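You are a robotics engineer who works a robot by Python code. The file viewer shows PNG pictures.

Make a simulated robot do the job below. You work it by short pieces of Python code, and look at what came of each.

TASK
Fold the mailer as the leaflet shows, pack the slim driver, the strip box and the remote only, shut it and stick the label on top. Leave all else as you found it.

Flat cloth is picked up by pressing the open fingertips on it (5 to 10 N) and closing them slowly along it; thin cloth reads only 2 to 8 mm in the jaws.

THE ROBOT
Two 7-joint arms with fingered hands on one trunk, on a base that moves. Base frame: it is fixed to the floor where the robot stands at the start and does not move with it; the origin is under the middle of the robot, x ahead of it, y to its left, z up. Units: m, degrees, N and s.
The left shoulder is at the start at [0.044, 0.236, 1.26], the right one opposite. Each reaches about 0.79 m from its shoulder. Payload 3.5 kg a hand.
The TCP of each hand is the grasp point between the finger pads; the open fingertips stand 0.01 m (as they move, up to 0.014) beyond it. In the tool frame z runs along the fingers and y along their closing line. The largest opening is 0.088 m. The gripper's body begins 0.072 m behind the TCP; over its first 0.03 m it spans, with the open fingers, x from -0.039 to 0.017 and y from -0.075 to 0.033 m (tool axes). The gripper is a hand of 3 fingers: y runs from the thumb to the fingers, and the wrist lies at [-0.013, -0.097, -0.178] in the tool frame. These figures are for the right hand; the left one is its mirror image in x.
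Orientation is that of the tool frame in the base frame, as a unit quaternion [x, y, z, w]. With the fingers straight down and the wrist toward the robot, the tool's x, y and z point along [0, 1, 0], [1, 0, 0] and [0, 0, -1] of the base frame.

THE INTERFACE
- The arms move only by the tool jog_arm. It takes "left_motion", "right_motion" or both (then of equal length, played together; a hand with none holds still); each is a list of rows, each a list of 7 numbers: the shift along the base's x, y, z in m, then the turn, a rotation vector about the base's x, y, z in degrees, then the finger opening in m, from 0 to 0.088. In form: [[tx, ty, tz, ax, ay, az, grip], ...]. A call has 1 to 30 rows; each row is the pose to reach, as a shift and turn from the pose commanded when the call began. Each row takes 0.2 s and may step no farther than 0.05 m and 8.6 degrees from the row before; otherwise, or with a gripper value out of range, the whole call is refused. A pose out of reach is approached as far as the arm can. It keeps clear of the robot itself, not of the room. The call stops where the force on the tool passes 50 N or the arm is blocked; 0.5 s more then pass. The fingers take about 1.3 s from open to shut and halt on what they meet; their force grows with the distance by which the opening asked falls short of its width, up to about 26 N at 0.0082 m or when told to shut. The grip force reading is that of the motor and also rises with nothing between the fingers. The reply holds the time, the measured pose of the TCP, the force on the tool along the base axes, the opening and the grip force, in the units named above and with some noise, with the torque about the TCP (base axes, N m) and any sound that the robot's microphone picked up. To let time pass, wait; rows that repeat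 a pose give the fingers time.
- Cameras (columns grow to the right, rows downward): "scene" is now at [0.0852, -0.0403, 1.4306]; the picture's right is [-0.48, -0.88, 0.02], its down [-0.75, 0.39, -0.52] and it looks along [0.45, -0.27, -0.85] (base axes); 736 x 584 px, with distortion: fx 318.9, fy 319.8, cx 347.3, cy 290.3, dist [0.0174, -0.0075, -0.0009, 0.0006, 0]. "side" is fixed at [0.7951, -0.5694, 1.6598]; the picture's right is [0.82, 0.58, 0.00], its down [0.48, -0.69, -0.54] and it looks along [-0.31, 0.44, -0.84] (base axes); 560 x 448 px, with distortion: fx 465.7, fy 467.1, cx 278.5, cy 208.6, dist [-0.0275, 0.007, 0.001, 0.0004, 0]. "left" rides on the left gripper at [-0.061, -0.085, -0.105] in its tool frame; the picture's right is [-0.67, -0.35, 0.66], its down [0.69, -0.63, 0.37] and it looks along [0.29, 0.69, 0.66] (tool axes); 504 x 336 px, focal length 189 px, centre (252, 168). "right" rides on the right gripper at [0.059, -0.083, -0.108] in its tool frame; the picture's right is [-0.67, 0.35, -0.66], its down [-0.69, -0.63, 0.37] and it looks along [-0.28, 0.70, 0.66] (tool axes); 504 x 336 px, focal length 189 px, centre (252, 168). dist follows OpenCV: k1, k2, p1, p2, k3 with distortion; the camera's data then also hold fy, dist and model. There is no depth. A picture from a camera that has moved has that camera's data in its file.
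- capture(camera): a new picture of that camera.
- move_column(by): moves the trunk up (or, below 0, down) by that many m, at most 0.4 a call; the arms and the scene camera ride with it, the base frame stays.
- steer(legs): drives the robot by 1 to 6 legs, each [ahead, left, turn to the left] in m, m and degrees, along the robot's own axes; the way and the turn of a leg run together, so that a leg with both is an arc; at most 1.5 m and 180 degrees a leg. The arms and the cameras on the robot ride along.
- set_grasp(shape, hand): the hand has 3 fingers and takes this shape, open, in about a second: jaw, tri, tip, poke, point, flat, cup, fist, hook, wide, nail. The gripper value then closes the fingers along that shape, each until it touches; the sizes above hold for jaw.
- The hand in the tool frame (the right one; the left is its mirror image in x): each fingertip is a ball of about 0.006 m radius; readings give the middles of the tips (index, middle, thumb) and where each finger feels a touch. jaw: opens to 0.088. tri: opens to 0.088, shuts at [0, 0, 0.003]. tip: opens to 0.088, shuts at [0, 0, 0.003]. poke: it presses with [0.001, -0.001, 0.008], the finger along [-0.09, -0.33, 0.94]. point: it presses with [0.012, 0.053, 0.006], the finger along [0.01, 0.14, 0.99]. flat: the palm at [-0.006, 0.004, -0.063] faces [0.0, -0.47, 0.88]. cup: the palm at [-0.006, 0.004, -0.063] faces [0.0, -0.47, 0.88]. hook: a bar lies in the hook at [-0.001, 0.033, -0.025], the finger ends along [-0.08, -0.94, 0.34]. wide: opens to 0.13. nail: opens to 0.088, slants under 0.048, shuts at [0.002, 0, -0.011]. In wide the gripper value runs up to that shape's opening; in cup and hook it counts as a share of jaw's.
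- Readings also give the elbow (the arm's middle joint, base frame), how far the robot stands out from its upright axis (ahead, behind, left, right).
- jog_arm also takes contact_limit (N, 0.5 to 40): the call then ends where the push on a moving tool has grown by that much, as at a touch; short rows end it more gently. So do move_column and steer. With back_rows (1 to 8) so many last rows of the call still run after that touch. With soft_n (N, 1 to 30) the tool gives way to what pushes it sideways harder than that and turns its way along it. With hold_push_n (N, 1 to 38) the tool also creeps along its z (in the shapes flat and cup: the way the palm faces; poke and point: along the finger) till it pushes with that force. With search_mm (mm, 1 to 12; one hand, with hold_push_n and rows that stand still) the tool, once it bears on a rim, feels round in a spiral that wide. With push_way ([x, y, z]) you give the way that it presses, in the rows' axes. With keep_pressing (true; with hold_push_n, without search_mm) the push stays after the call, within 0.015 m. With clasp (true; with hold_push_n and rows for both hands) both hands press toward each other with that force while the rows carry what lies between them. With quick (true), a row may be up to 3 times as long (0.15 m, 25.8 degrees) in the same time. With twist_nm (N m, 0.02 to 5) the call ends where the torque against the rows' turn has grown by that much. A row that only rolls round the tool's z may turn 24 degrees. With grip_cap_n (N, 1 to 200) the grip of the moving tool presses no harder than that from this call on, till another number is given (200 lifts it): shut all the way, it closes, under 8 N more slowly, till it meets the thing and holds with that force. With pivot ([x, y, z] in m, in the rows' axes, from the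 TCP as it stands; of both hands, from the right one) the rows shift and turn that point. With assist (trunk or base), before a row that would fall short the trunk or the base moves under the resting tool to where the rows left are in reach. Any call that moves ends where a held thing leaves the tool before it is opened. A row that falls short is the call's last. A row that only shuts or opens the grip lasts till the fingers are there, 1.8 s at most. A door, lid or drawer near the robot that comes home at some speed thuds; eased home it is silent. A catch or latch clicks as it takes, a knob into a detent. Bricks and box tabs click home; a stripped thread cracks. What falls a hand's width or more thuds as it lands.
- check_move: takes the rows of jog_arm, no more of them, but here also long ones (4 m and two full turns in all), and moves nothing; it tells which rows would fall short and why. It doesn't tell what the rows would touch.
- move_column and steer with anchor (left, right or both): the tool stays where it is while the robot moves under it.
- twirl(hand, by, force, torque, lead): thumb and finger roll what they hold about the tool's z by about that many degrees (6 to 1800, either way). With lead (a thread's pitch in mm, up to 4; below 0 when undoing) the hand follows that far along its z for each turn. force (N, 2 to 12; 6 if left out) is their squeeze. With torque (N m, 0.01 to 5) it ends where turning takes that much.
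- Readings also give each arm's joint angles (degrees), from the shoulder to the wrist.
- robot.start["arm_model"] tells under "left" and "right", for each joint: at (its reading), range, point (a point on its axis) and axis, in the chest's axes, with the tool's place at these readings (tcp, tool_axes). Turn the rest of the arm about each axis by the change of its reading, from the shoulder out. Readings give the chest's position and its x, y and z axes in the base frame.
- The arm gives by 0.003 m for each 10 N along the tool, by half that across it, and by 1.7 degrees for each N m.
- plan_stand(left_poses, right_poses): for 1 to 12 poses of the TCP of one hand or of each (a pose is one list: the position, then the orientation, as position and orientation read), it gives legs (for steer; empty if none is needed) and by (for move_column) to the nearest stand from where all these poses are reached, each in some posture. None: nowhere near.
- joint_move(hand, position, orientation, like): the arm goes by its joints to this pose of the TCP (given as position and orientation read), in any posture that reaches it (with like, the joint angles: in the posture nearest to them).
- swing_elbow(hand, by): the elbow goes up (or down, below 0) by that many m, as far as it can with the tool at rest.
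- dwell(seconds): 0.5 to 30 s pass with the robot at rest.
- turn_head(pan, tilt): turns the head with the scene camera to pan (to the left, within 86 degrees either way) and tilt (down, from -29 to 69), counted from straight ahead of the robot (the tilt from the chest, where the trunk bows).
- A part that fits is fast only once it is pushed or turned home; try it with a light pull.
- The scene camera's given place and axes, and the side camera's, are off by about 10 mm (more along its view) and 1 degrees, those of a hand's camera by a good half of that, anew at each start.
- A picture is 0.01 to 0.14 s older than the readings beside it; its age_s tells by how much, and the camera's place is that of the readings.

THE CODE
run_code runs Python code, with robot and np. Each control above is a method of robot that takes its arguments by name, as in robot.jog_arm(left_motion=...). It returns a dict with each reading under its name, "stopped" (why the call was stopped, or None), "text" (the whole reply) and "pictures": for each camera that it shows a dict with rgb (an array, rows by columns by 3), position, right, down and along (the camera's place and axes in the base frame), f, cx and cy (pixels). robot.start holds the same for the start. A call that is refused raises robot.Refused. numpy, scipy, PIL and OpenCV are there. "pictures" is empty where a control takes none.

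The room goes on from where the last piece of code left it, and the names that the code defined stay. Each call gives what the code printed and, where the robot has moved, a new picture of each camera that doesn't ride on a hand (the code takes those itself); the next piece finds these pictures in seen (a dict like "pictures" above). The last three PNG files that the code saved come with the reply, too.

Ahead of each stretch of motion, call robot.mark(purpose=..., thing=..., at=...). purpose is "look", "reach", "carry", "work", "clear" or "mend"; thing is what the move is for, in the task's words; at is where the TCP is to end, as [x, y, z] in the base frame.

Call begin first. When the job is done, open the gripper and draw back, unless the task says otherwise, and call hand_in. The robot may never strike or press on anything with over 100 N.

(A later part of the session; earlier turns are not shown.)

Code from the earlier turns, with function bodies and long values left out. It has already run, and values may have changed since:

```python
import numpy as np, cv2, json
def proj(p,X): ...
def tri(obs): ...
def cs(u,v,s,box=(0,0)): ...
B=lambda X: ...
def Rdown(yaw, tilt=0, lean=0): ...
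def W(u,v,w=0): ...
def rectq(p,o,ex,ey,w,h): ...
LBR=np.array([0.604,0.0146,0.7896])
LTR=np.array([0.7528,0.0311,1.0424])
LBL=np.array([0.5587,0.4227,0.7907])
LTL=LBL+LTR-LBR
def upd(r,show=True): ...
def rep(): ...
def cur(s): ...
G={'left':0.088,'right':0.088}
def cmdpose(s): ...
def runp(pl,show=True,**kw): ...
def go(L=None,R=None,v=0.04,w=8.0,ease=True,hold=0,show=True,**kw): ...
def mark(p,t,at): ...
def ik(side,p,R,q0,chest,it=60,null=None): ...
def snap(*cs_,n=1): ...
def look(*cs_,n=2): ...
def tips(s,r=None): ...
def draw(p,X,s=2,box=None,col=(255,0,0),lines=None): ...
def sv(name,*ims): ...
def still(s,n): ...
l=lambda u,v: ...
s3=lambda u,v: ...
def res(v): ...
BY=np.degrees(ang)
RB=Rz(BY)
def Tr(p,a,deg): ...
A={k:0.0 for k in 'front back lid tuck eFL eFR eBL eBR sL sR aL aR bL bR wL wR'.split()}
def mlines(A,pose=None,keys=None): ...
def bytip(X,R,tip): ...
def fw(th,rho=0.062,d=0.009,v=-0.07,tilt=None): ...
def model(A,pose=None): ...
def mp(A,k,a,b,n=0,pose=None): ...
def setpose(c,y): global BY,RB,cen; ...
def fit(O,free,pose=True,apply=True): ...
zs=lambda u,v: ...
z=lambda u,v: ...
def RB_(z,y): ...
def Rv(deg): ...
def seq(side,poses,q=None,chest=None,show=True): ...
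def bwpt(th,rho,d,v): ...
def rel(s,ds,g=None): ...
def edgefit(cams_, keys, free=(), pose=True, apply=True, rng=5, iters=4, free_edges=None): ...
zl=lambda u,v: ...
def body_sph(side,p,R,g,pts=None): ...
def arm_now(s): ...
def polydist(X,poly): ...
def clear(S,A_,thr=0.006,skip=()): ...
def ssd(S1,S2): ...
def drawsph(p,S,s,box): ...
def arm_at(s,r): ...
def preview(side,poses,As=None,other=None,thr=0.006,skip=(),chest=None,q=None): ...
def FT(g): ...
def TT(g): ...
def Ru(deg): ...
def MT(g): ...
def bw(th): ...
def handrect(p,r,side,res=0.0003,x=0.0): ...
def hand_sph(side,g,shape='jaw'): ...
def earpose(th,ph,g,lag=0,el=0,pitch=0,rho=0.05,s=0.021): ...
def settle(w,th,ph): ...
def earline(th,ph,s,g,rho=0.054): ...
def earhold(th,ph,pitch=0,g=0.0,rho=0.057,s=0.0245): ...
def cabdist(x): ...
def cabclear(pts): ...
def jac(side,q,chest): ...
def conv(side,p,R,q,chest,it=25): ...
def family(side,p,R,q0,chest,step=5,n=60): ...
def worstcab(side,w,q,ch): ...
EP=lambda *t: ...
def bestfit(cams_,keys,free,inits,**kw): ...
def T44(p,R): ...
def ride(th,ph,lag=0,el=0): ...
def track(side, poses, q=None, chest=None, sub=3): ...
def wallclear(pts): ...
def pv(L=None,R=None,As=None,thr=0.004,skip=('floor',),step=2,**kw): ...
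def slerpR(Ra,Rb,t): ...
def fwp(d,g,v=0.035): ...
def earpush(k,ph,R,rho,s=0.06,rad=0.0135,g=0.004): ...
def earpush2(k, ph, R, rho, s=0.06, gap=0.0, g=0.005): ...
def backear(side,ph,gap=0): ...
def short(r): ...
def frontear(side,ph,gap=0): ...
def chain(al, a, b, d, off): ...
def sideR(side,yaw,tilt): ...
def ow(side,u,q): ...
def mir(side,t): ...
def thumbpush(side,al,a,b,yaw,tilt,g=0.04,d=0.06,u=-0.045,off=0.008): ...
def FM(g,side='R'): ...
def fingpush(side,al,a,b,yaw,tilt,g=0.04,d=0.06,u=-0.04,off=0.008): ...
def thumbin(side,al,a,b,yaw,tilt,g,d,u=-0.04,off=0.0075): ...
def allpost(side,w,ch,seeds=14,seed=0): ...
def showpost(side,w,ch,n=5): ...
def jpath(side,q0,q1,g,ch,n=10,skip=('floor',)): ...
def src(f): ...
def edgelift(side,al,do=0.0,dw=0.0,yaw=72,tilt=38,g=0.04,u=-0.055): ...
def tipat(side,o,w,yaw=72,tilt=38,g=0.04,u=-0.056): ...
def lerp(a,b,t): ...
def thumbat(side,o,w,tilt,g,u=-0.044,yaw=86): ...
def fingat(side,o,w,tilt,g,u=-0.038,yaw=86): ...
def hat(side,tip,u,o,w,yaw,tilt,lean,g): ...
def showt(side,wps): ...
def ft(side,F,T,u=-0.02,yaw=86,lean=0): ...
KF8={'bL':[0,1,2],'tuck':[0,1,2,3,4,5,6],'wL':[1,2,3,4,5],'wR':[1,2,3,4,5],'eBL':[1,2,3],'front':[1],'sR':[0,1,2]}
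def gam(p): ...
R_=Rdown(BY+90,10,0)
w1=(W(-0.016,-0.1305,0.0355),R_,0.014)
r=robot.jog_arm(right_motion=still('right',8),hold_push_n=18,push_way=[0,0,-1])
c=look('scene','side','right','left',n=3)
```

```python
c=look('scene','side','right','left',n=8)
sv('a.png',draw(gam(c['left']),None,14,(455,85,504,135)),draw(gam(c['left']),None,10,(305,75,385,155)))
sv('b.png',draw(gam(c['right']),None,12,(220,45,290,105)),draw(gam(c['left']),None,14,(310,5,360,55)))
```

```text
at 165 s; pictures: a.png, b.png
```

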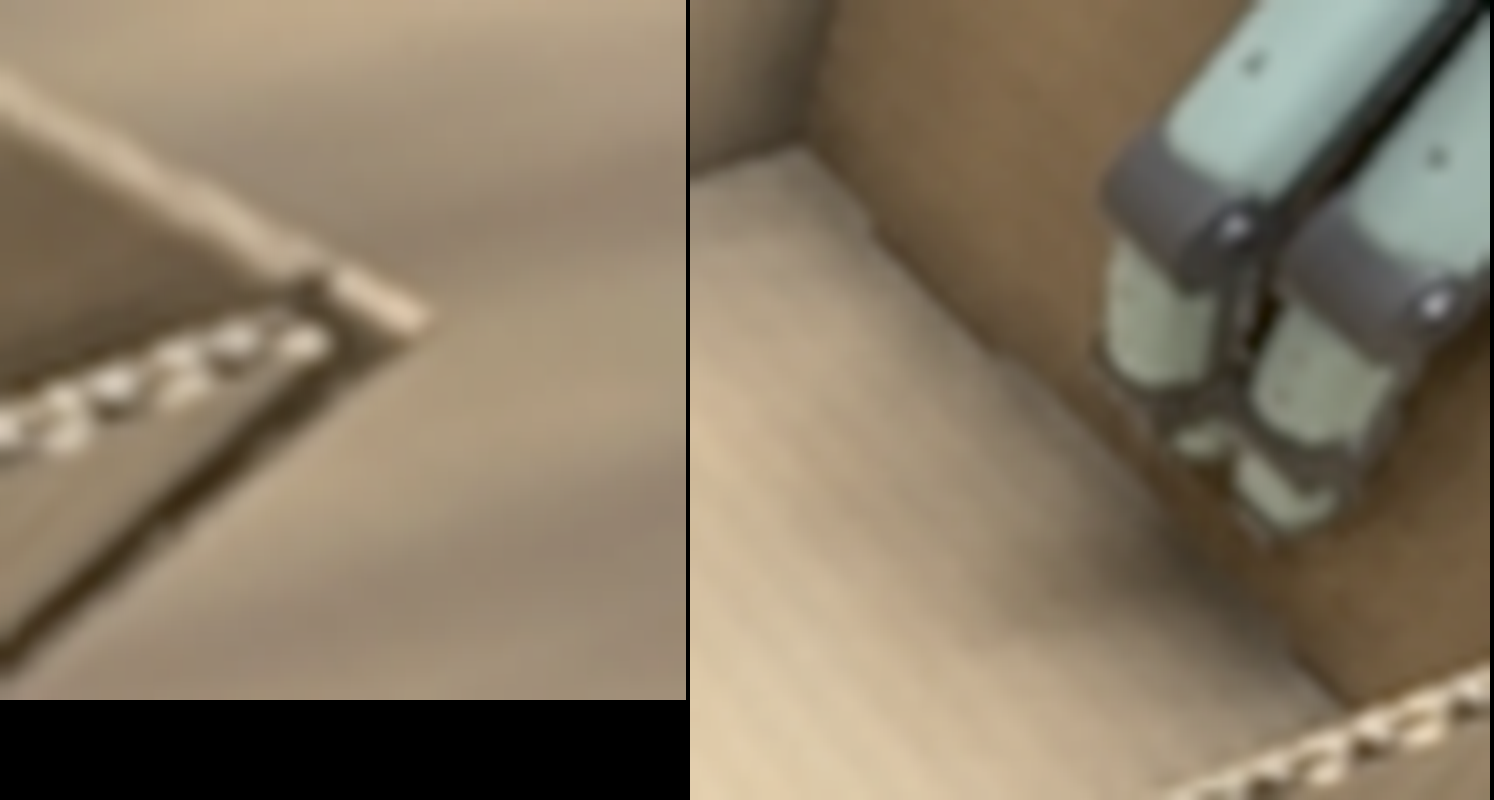

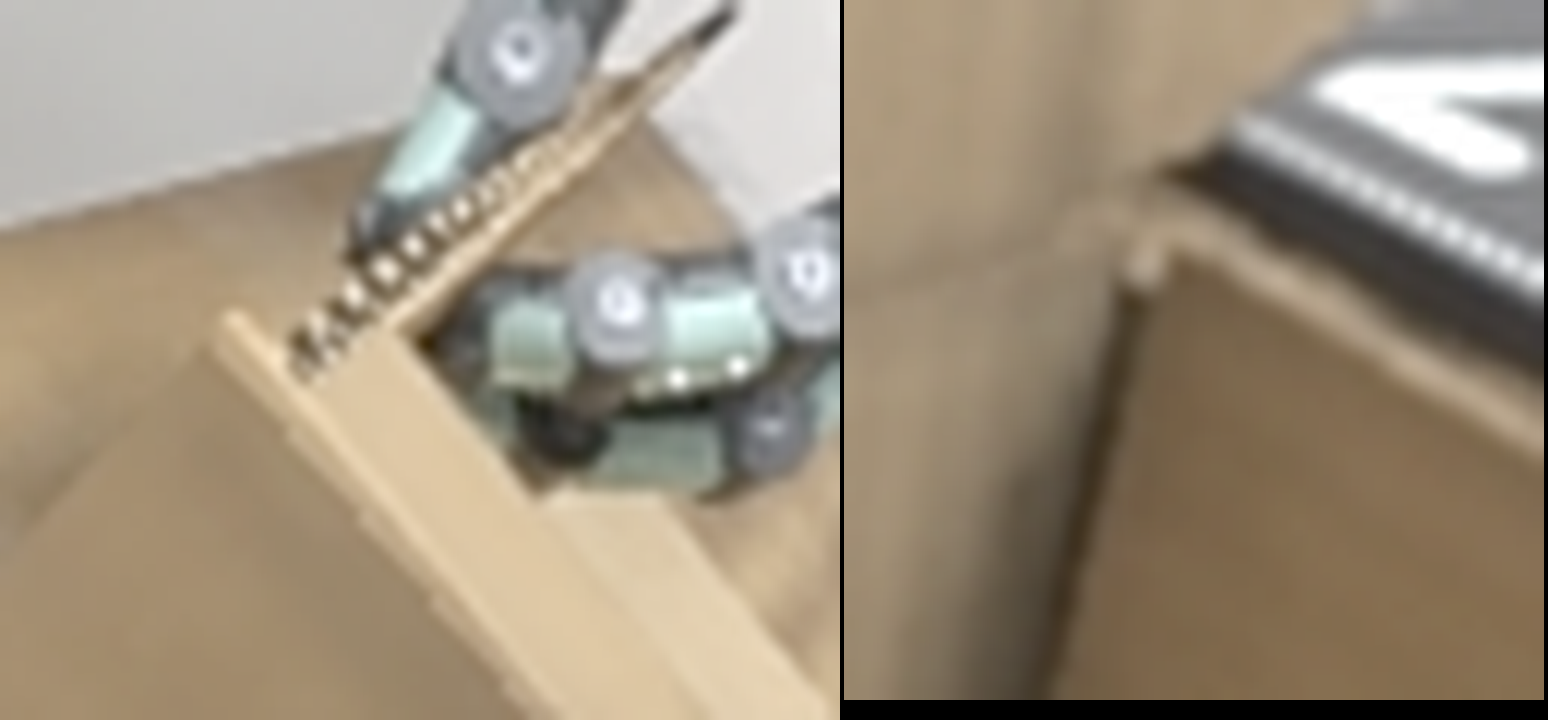

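```python
rows=[[0,0,0,0,0,0,g] for g in(0.014,0.014,0.010,0.007,0.004,0.004,0.004,0.004)]
r=robot.jog_arm(right_motion=rows,hold_push_n=20,push_way=[0,0,-1]); G['right']=0.004; upd(r); short(r)
print([k for k in r if 'sound' in k or 'hear' in k])
c=look('scene','side','right','left',n=6)
print(B(tips('right')))
sv('a.png',draw(gam(c['left']),None,14,(455,85,504,135)),draw(gam(c['left']),None,10,(305,75,385,155)))
```

```text
t 167.2 stopped: None
  l p [ 0.3931 -0.2082  0.8398] box [-0.0878  0.0344  0.0573] F [-1.4, 3.0, 1.6] M [0.0, -0.09, 0.03] w 0.0048 gf 25.5 
     q [45.7, 19.7, -64.3, 123.4, 46.5, -101.2, 137.0] el [0.2718, 0.1626, 0.9108]
  r p [ 0.4856 -0.3633  0.8073] box [-0.0158 -0.1312  0.0248] F [0.9, -5.1, 19.2] M [0.0, 0.13, 0.02] w 0.0092 gf 16.2 
     q [48.8, 80.9, -66.5, 102.3, -59.7, 53.8, 77.0] el [0.3092, -0.6372, 1.0991]
  > left_mean force: [-1.4, 4.82, 1.67]
  > left_touch: [[-0.0021, 0.0029, 0.0028], [0.0086, 0.0042, 0.0032], [0.0006, -0.0008, -0.0001]]
  > right_mean force: [0.71, -4.53, 19.41]
  > right_touch: [[0.0045, 0.0055, 0.0014], [-0.0084, 0.0067, 0.0008], [0.0008, -0.0037, 0.0015]]
  > right joints allow a turn about the tool's z of: [30.0, -220.0]
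  > stops so far: 1
[]
[[-0.0205 -0.122   0.0246]
 [-0.0066 -0.1206  0.0247]
 [-0.0169 -0.139   0.0217]]
at 167 s; pictures: scene, side, a.png
```

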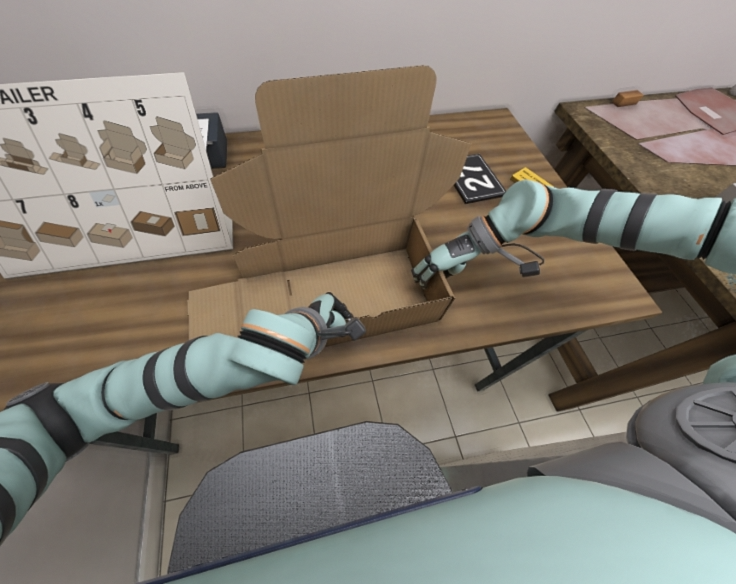

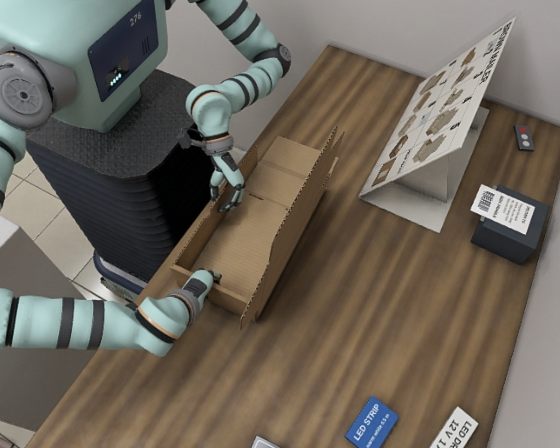

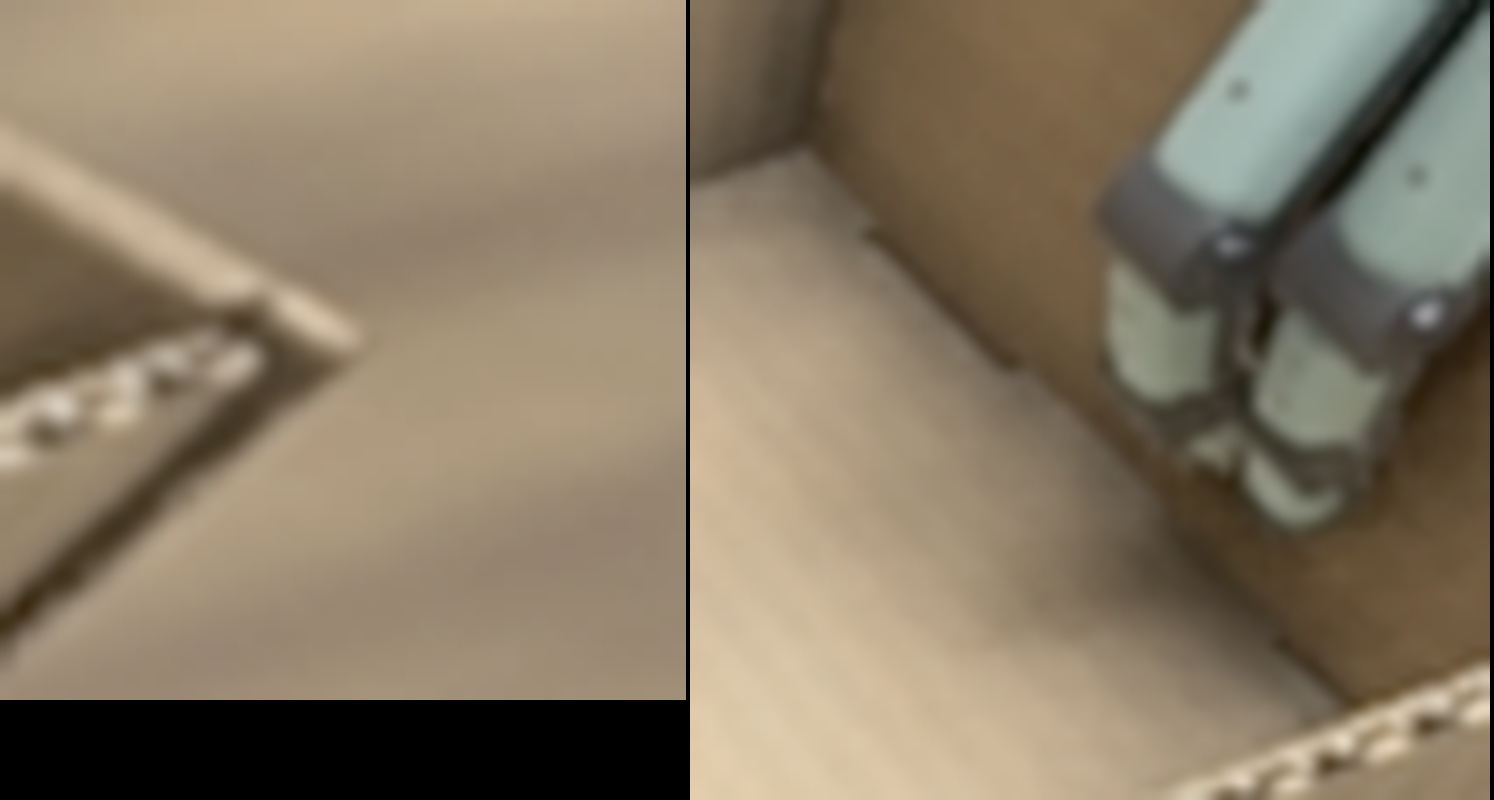

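```python
w0=proj(c['left'],W(-0.0865,-0.1365,0.087))
for t in(0,10,20,30,40):
    x=proj(c['left'],W(-0.0815,-0.1365+0.0076*np.cos(np.radians(t)),0.087+0.0076*np.sin(np.radians(t)))); print(t,((x-w0)*14).round())
sv('b.png',draw(gam(c['right']),None,12,(220,45,290,105)),draw(gam(c['scene']),None,12,(400,210,465,310)))
im3=rectq(gam(c['left']),W(0.1,-0.127,0.03),RB@np.array([-0.2,0,0]),np.array([0,0,-0.05]),1200,300)
sv('a.png',im3)
```

```text
0 [[-214.  -17.]]
10 [[-189.  -39.]]
20 [[-161.  -61.]]
30 [[-131.  -84.]]
40 [[ -99. -107.]]
at 167 s; pictures: b.png, a.png
```

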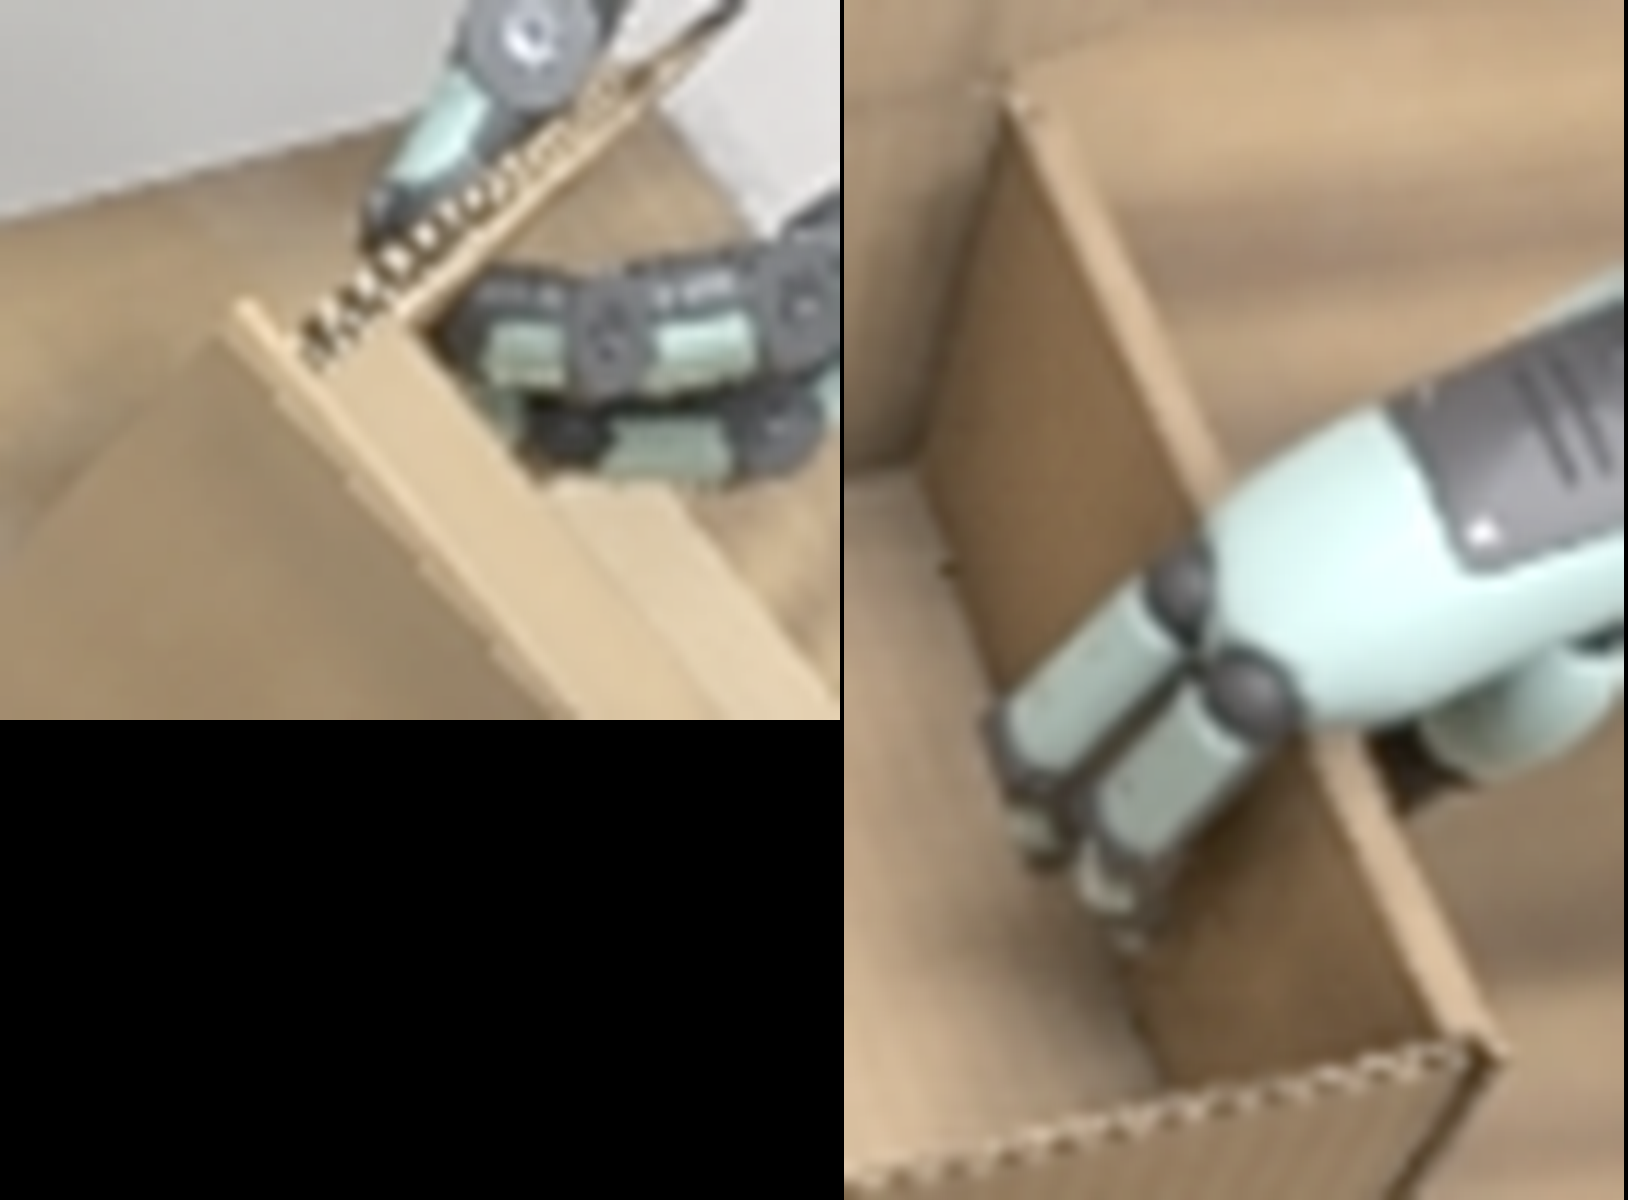

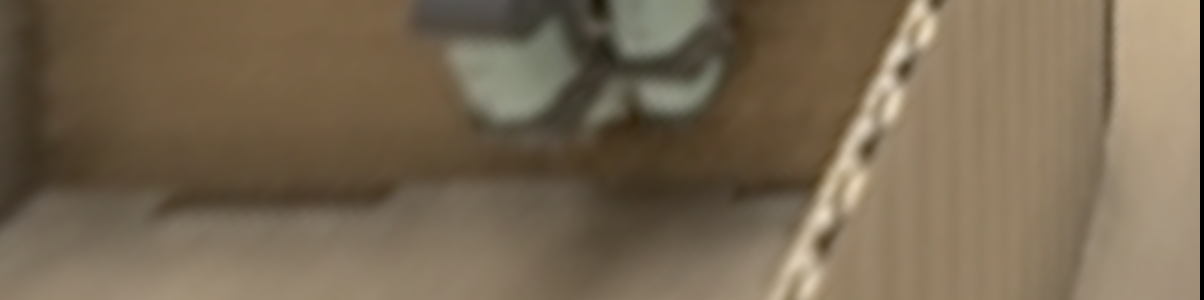

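```python
p,R=cur('right'); pc,_=cmdpose('right'); print(p-pc)
rows=rel('right',[(0,0,0)]*2,g=0.016)+rel('right',[(0,-0.0005,0.004),(0,-0.001,0.008),(0,-0.001,0.011)],g=0.024)
mark('clear','right roll flap of the mailer',p+np.array([0,0,0.006]))
r=robot.jog_arm(right_motion=rows); G['right']=0.024; upd(r); short(r)
print([k for k in r if 'sound' in k or 'hear' in k])
c=look('scene','side','right','left',n=6)
print(B(tips('right')))
sv('a.png',draw(gam(c['left']),None,14,(455,85,504,135)),draw(gam(c['left']),None,10,(305,75,385,155)))
```

```text
[ 0.0002 -0.0013  0.0058]
t 170.1 stopped: None
  l p [ 0.3938 -0.2098  0.839 ] box [-0.0873  0.0327  0.0565] F [0.3, 1.7, 2.3] M [-0.01, -0.09, -0.02] w 0.0052 gf 25.7 
     q [45.7, 19.6, -64.3, 123.5, 46.4, -101.3, 137.1] el [0.2705, 0.1652, 0.9069]
  r p [ 0.4856 -0.3626  0.8115] box [-0.0157 -0.1305  0.029 ] F [0.0, -0.2, 0.5] M [0.04, 0.01, -0.03] w 0.0257 gf 0.0 
     q [48.9, 81.5, -66.3, 103.1, -59.7, 53.9, 77.6] el [0.3061, -0.6392, 1.1016]
  > left_touch: [[-0.0026, 0.0032, 0.0024], [0.0082, 0.0039, 0.0029], [-0.0018, -0.0013, -0.0004]]
  > right joints allow a turn about the tool's z of: [30.0, -220.0]
  > stops so far: 1
[]
[[-0.0211 -0.1113  0.0293]
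 [-0.0066 -0.1117  0.0294]
 [-0.0152 -0.1478  0.0241]]
at 170 s; pictures: scene, side, a.png
```

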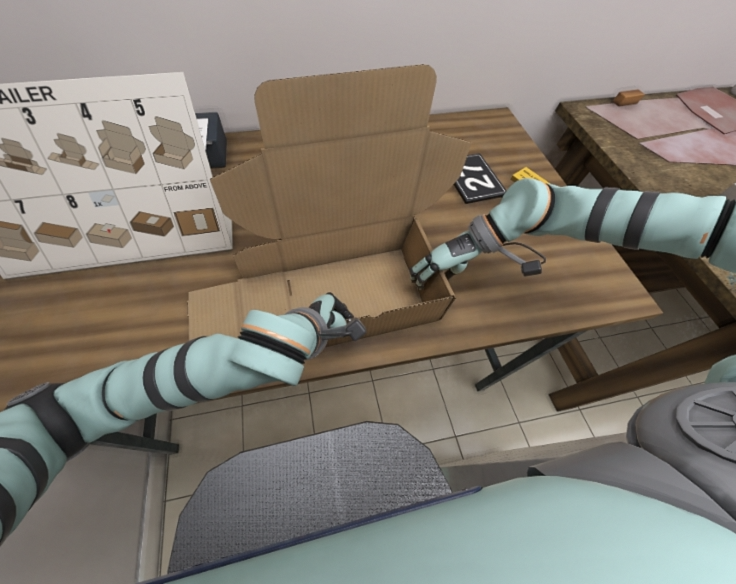

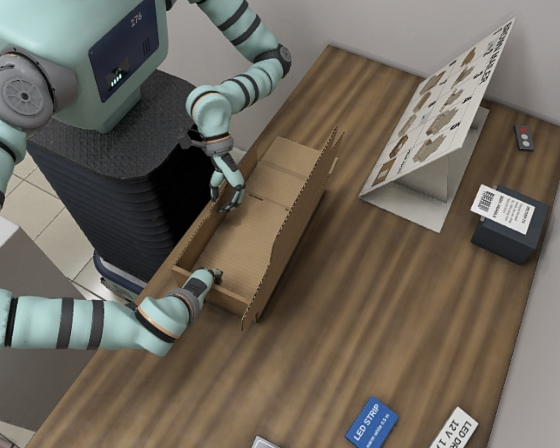

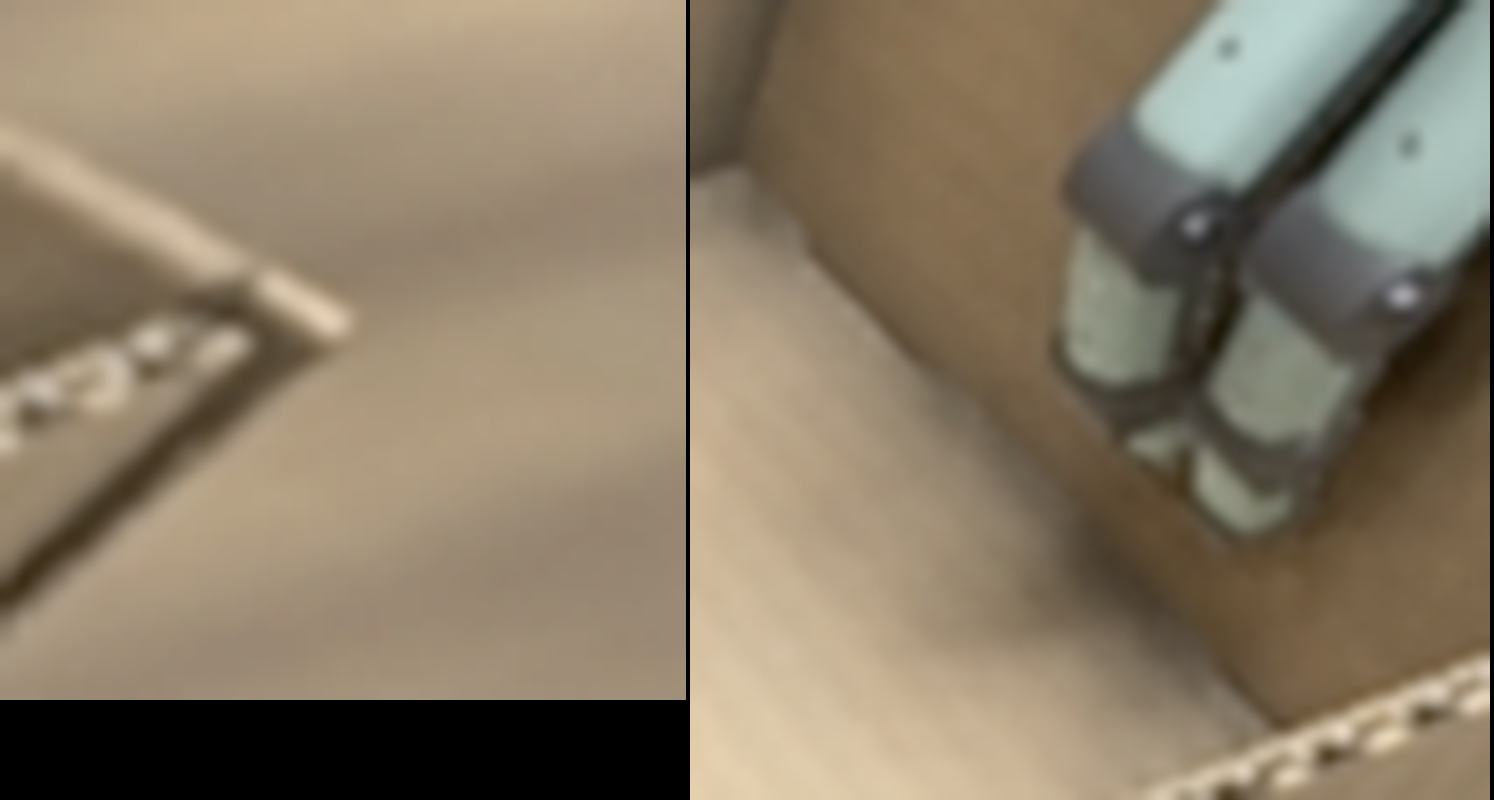

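```python
p,R=cur('right')
mark('work','right roll flap of the mailer',p+np.array([0,0,-0.006]))
rows=[[0,0,0,0,0,0,g] for g in(0.024,0.024,0.024,0.024,0.016,0.011,0.006,0.0,0.0,0.0,0.0)]
r=robot.jog_arm(right_motion=rows,hold_push_n=28,push_way=[0,0,-1]); G['right']=0.0; upd(r); short(r)
print([k for k in r if 'sound' in k or 'hear' in k])
c=look('scene','side','right','left',n=6)
print(B(tips('right')))
sv('a.png',draw(gam(c['left']),None,14,(455,85,504,135)),draw(gam(c['left']),None,10,(305,75,385,155)))
```

```text
t 173.2 stopped: None
  l p [ 0.3926 -0.2088  0.8394] box [-0.0884  0.0339  0.0569] F [-1.9, 0.8, 1.1] M [0.04, -0.17, 0.0] w 0.0058 gf 25.6 
     q [45.8, 19.7, -64.3, 123.2, 46.3, -100.9, 136.8] el [0.271, 0.1657, 0.9049]
  r p [ 0.4871 -0.3624  0.8062] box [-0.0142 -0.1305  0.0237] F [-0.1, -5.1, 26.6] M [-0.05, -0.09, -0.01] w 0.0101 gf 26.0 
     q [48.7, 80.6, -66.4, 101.8, -59.7, 54.3, 76.7] el [0.3099, -0.6346, 1.1007]
  > left_mean force: [0.89, 0.88, 0.87]
  > left_touch: [[-0.0026, 0.0028, 0.0038], [0.0113, 0.0052, 0.0051], [-0.001, -0.0001, -0.0002]]
  > right_mean force: [-0.02, -2.53, 24.2]
  > right_touch: [[0.004, 0.0054, 0.0019], [-0.009, 0.0041, 0.0007], [0.0008, -0.0042, 0.0012]]
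  > right joints allow a turn about the tool's z of: [30.0, -220.0]
  > stops so far: 1
[]
[[-0.0183 -0.1222  0.0237]
 [-0.0059 -0.122   0.0231]
 [-0.0154 -0.1382  0.021 ]]
at 173 s; pictures: scene, side, a.png
```

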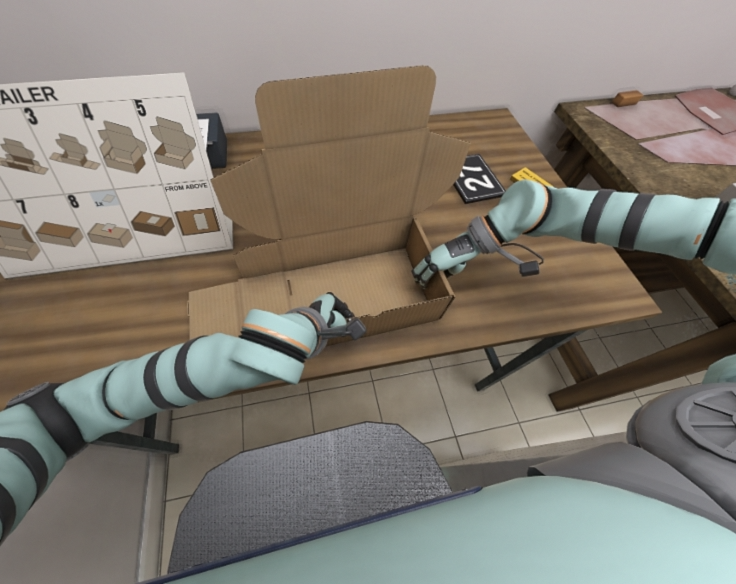

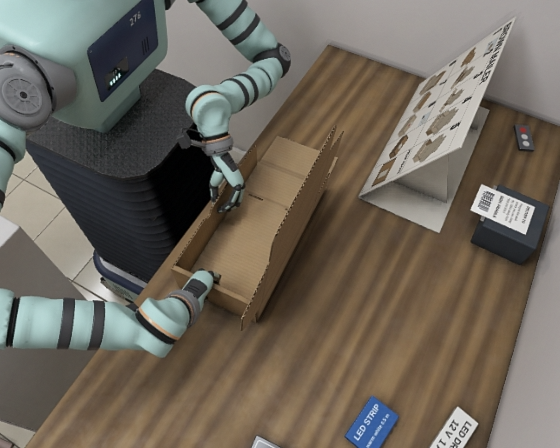

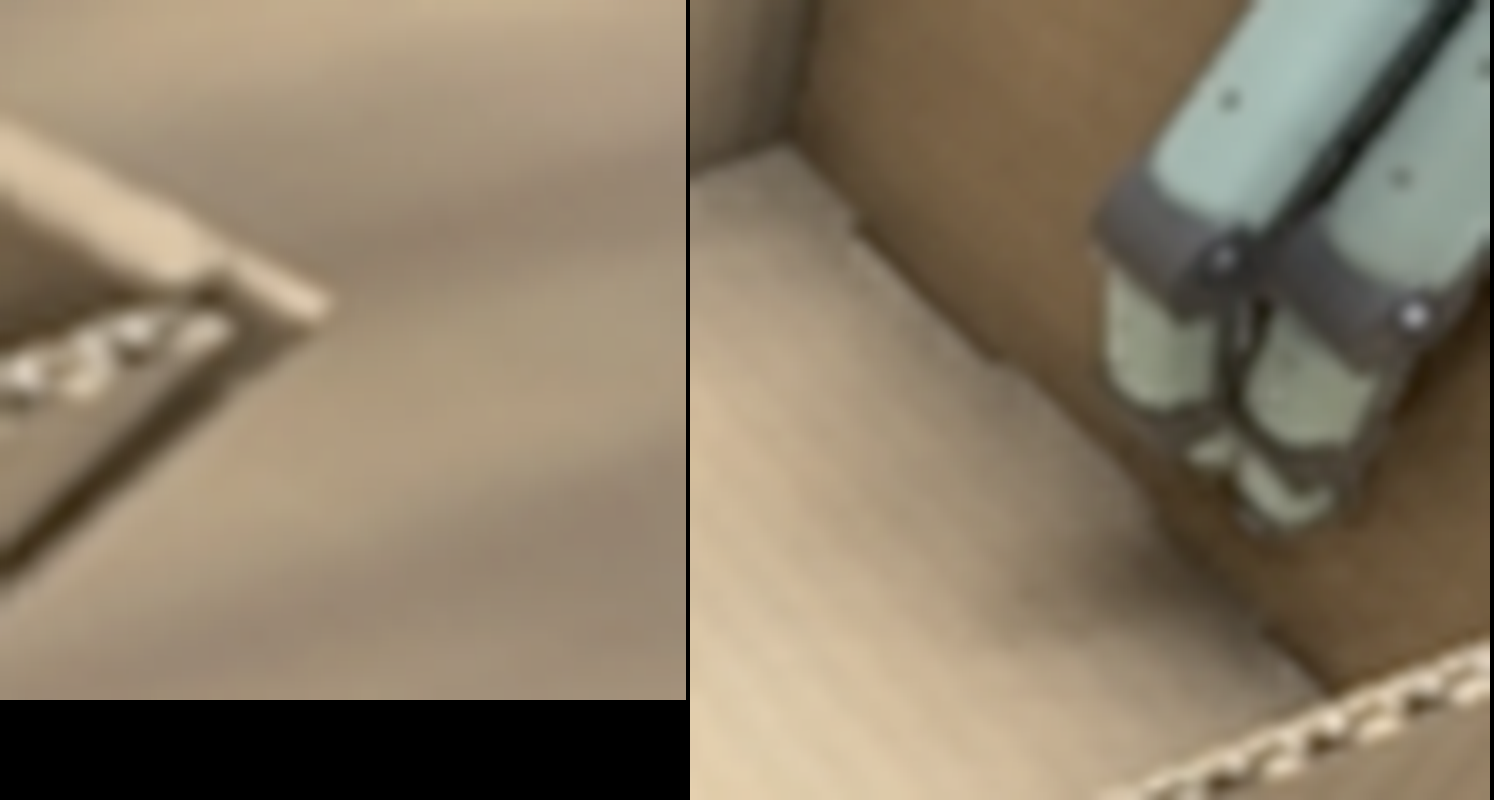

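```python
c=look('scene','left',n=10)
im=rectq(c['scene'],LTL,LBR-LBL,LBR-LTR,1640,1200); sv('a.png',im)
sv('b.png',draw(c['scene'],None,7,(0,60,240,290)))
```

```text
at 173 s; pictures: a.png, b.png
```

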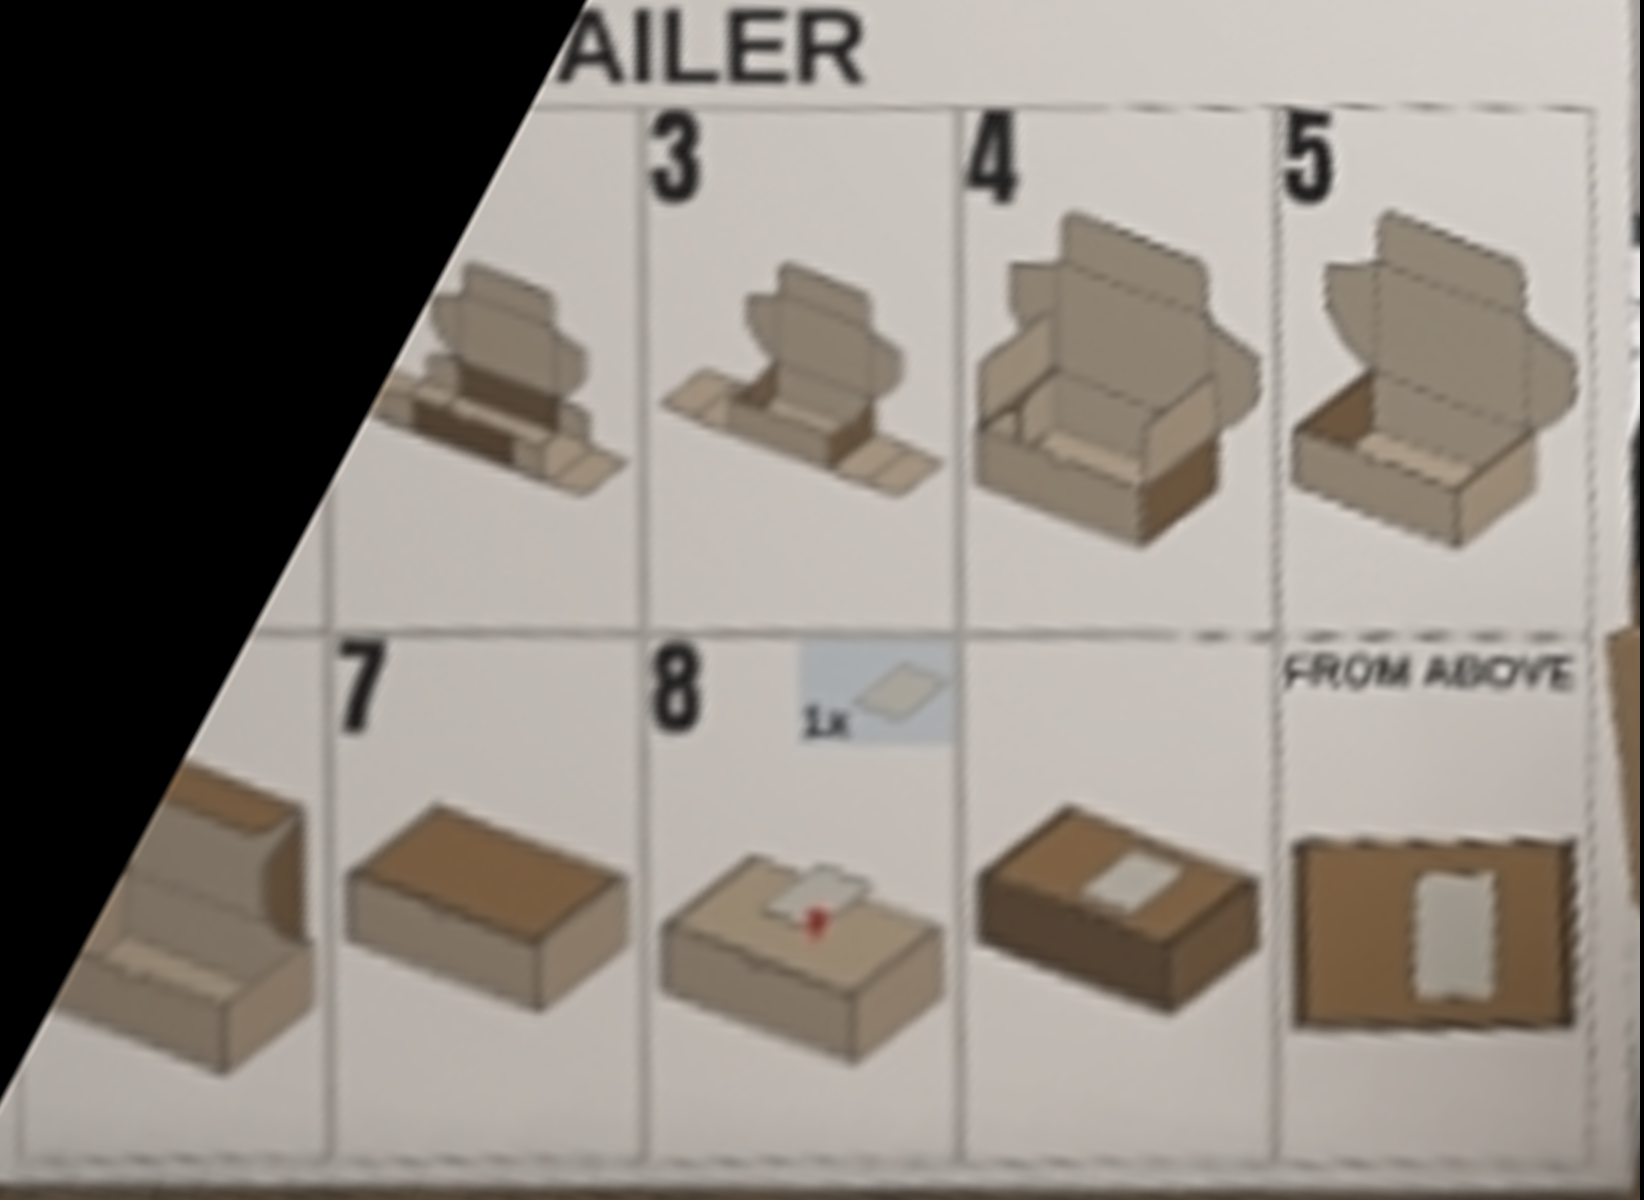

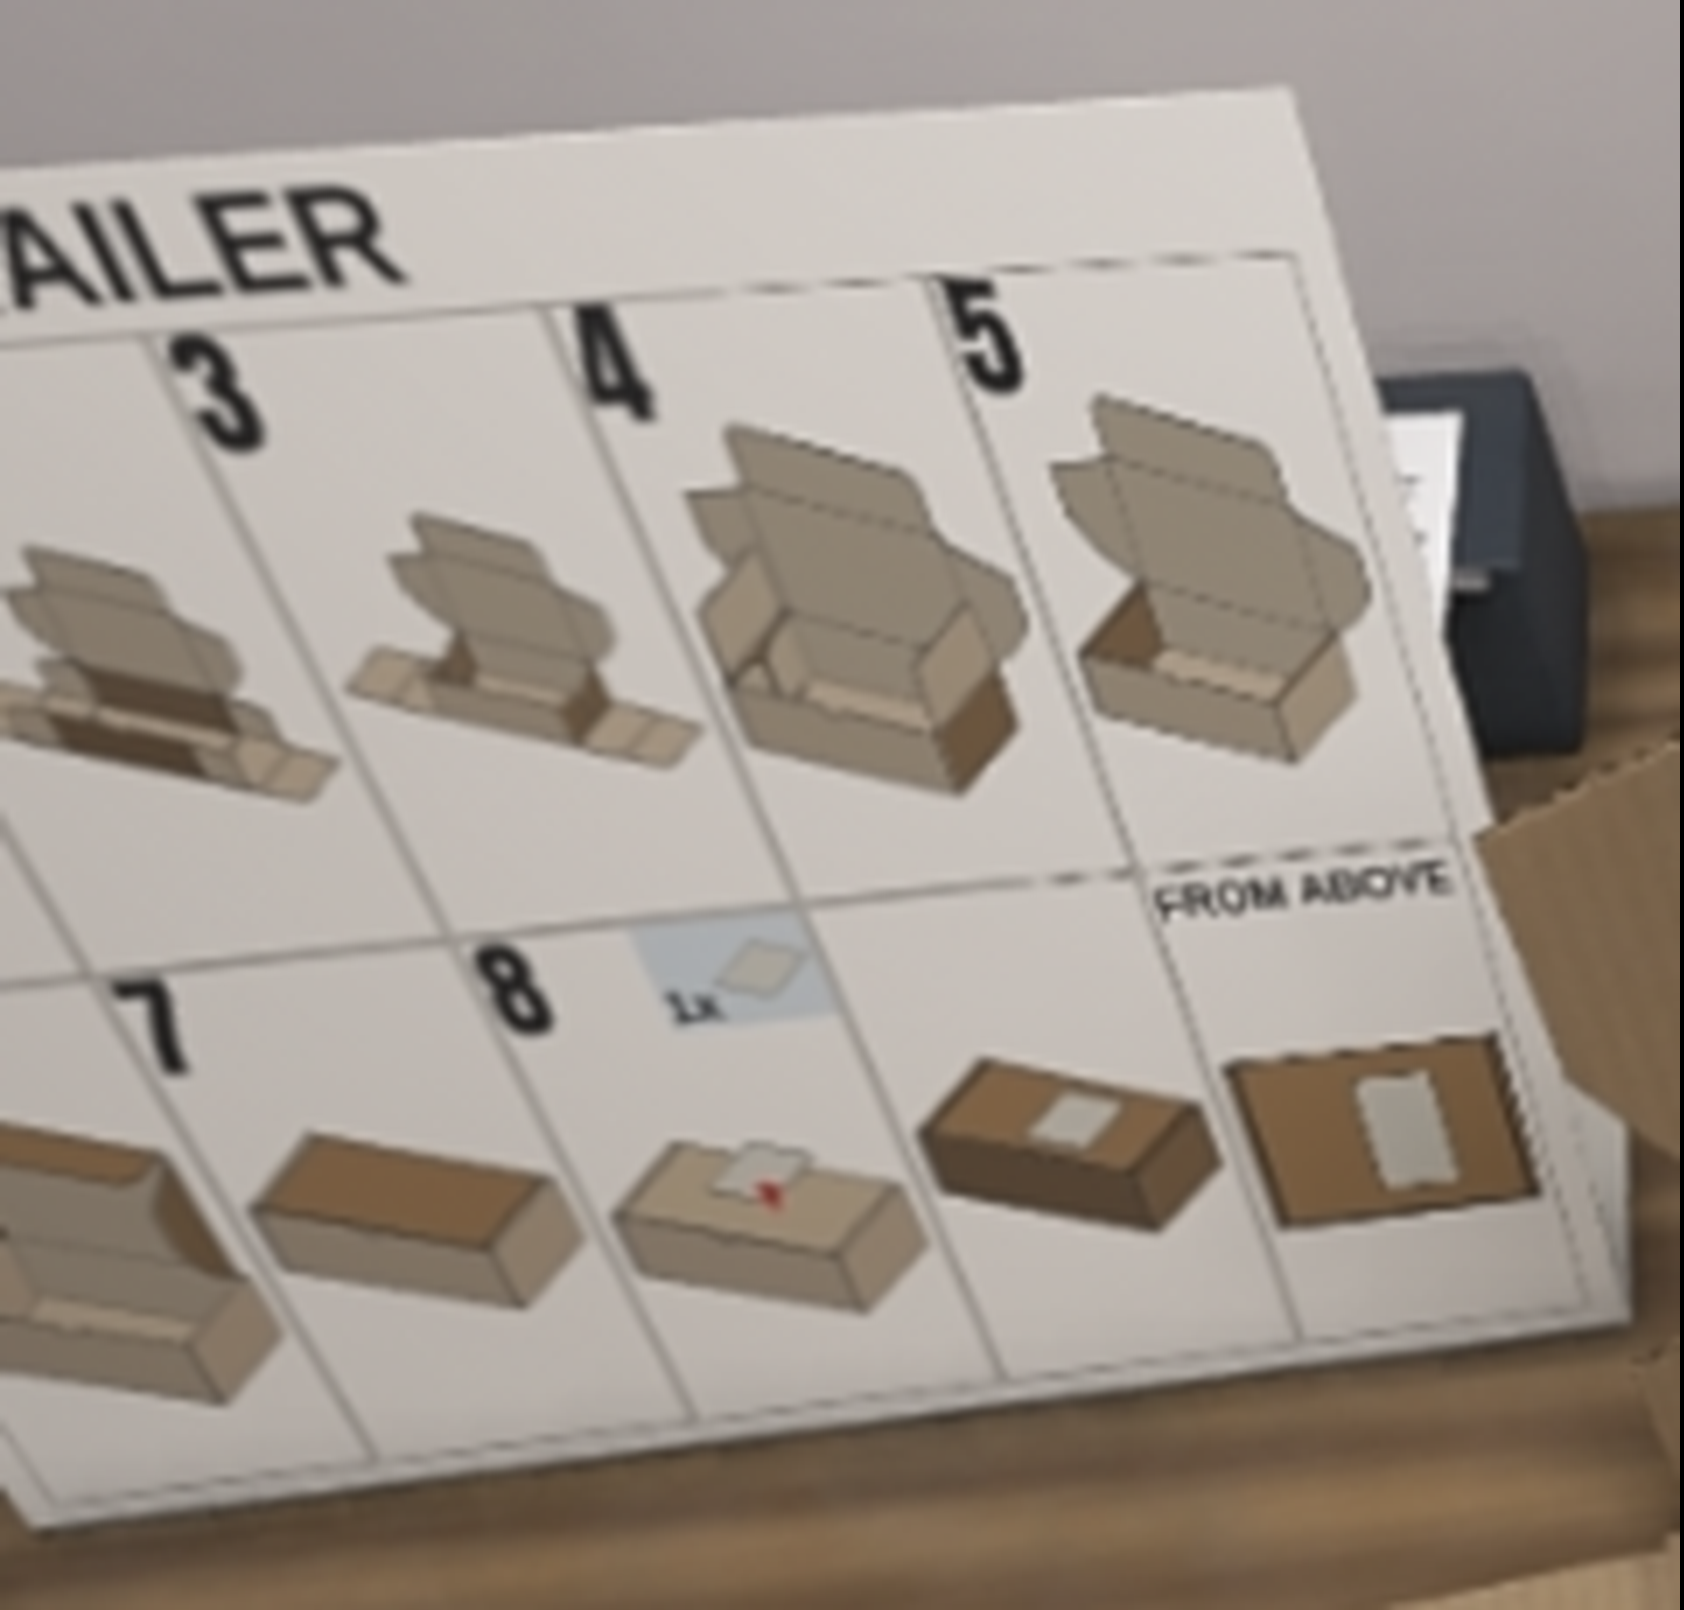

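```python
c=look('scene','side','right','left',n=6)
bestfit([c['scene'],c['side']],KF8,('front','back','lid','sR'),[dict(back=b,sR=s,lid=0) for b in(84,87) for s in(87,90)],rng=3)
bestfit([c['scene'],c['side'],c['left'],c['right']],KF8,('front','back','lid','sR'),[dict(back=b,sR=s,lid=0) for b in(84,87) for s in(87,90)],rng=3)
sv('a.png',draw(c['side'],tips('right'),5,(150,110,380,345),lines=mlines(A)))
sv('b.png',draw(gam(c['side']),None,5,(150,110,380,345)))
sv('c.png',draw(gam(c['right']),None,3))
```

```text
edgefit cen [ 0.4841 -0.2288  0.7825] yaw 8.95 {'front': 93.6, 'back': 85.1, 'lid': -0.5, 'sR': 88.2} n 326 med 0.39
edgefit cen [ 0.4836 -0.2293  0.7825] yaw 9.14 {'front': 93.6, 'back': 85.6, 'lid': -1.8, 'sR': 88.8} n 484 med 0.41
at 173 s; pictures: a.png, b.png, c.png
```

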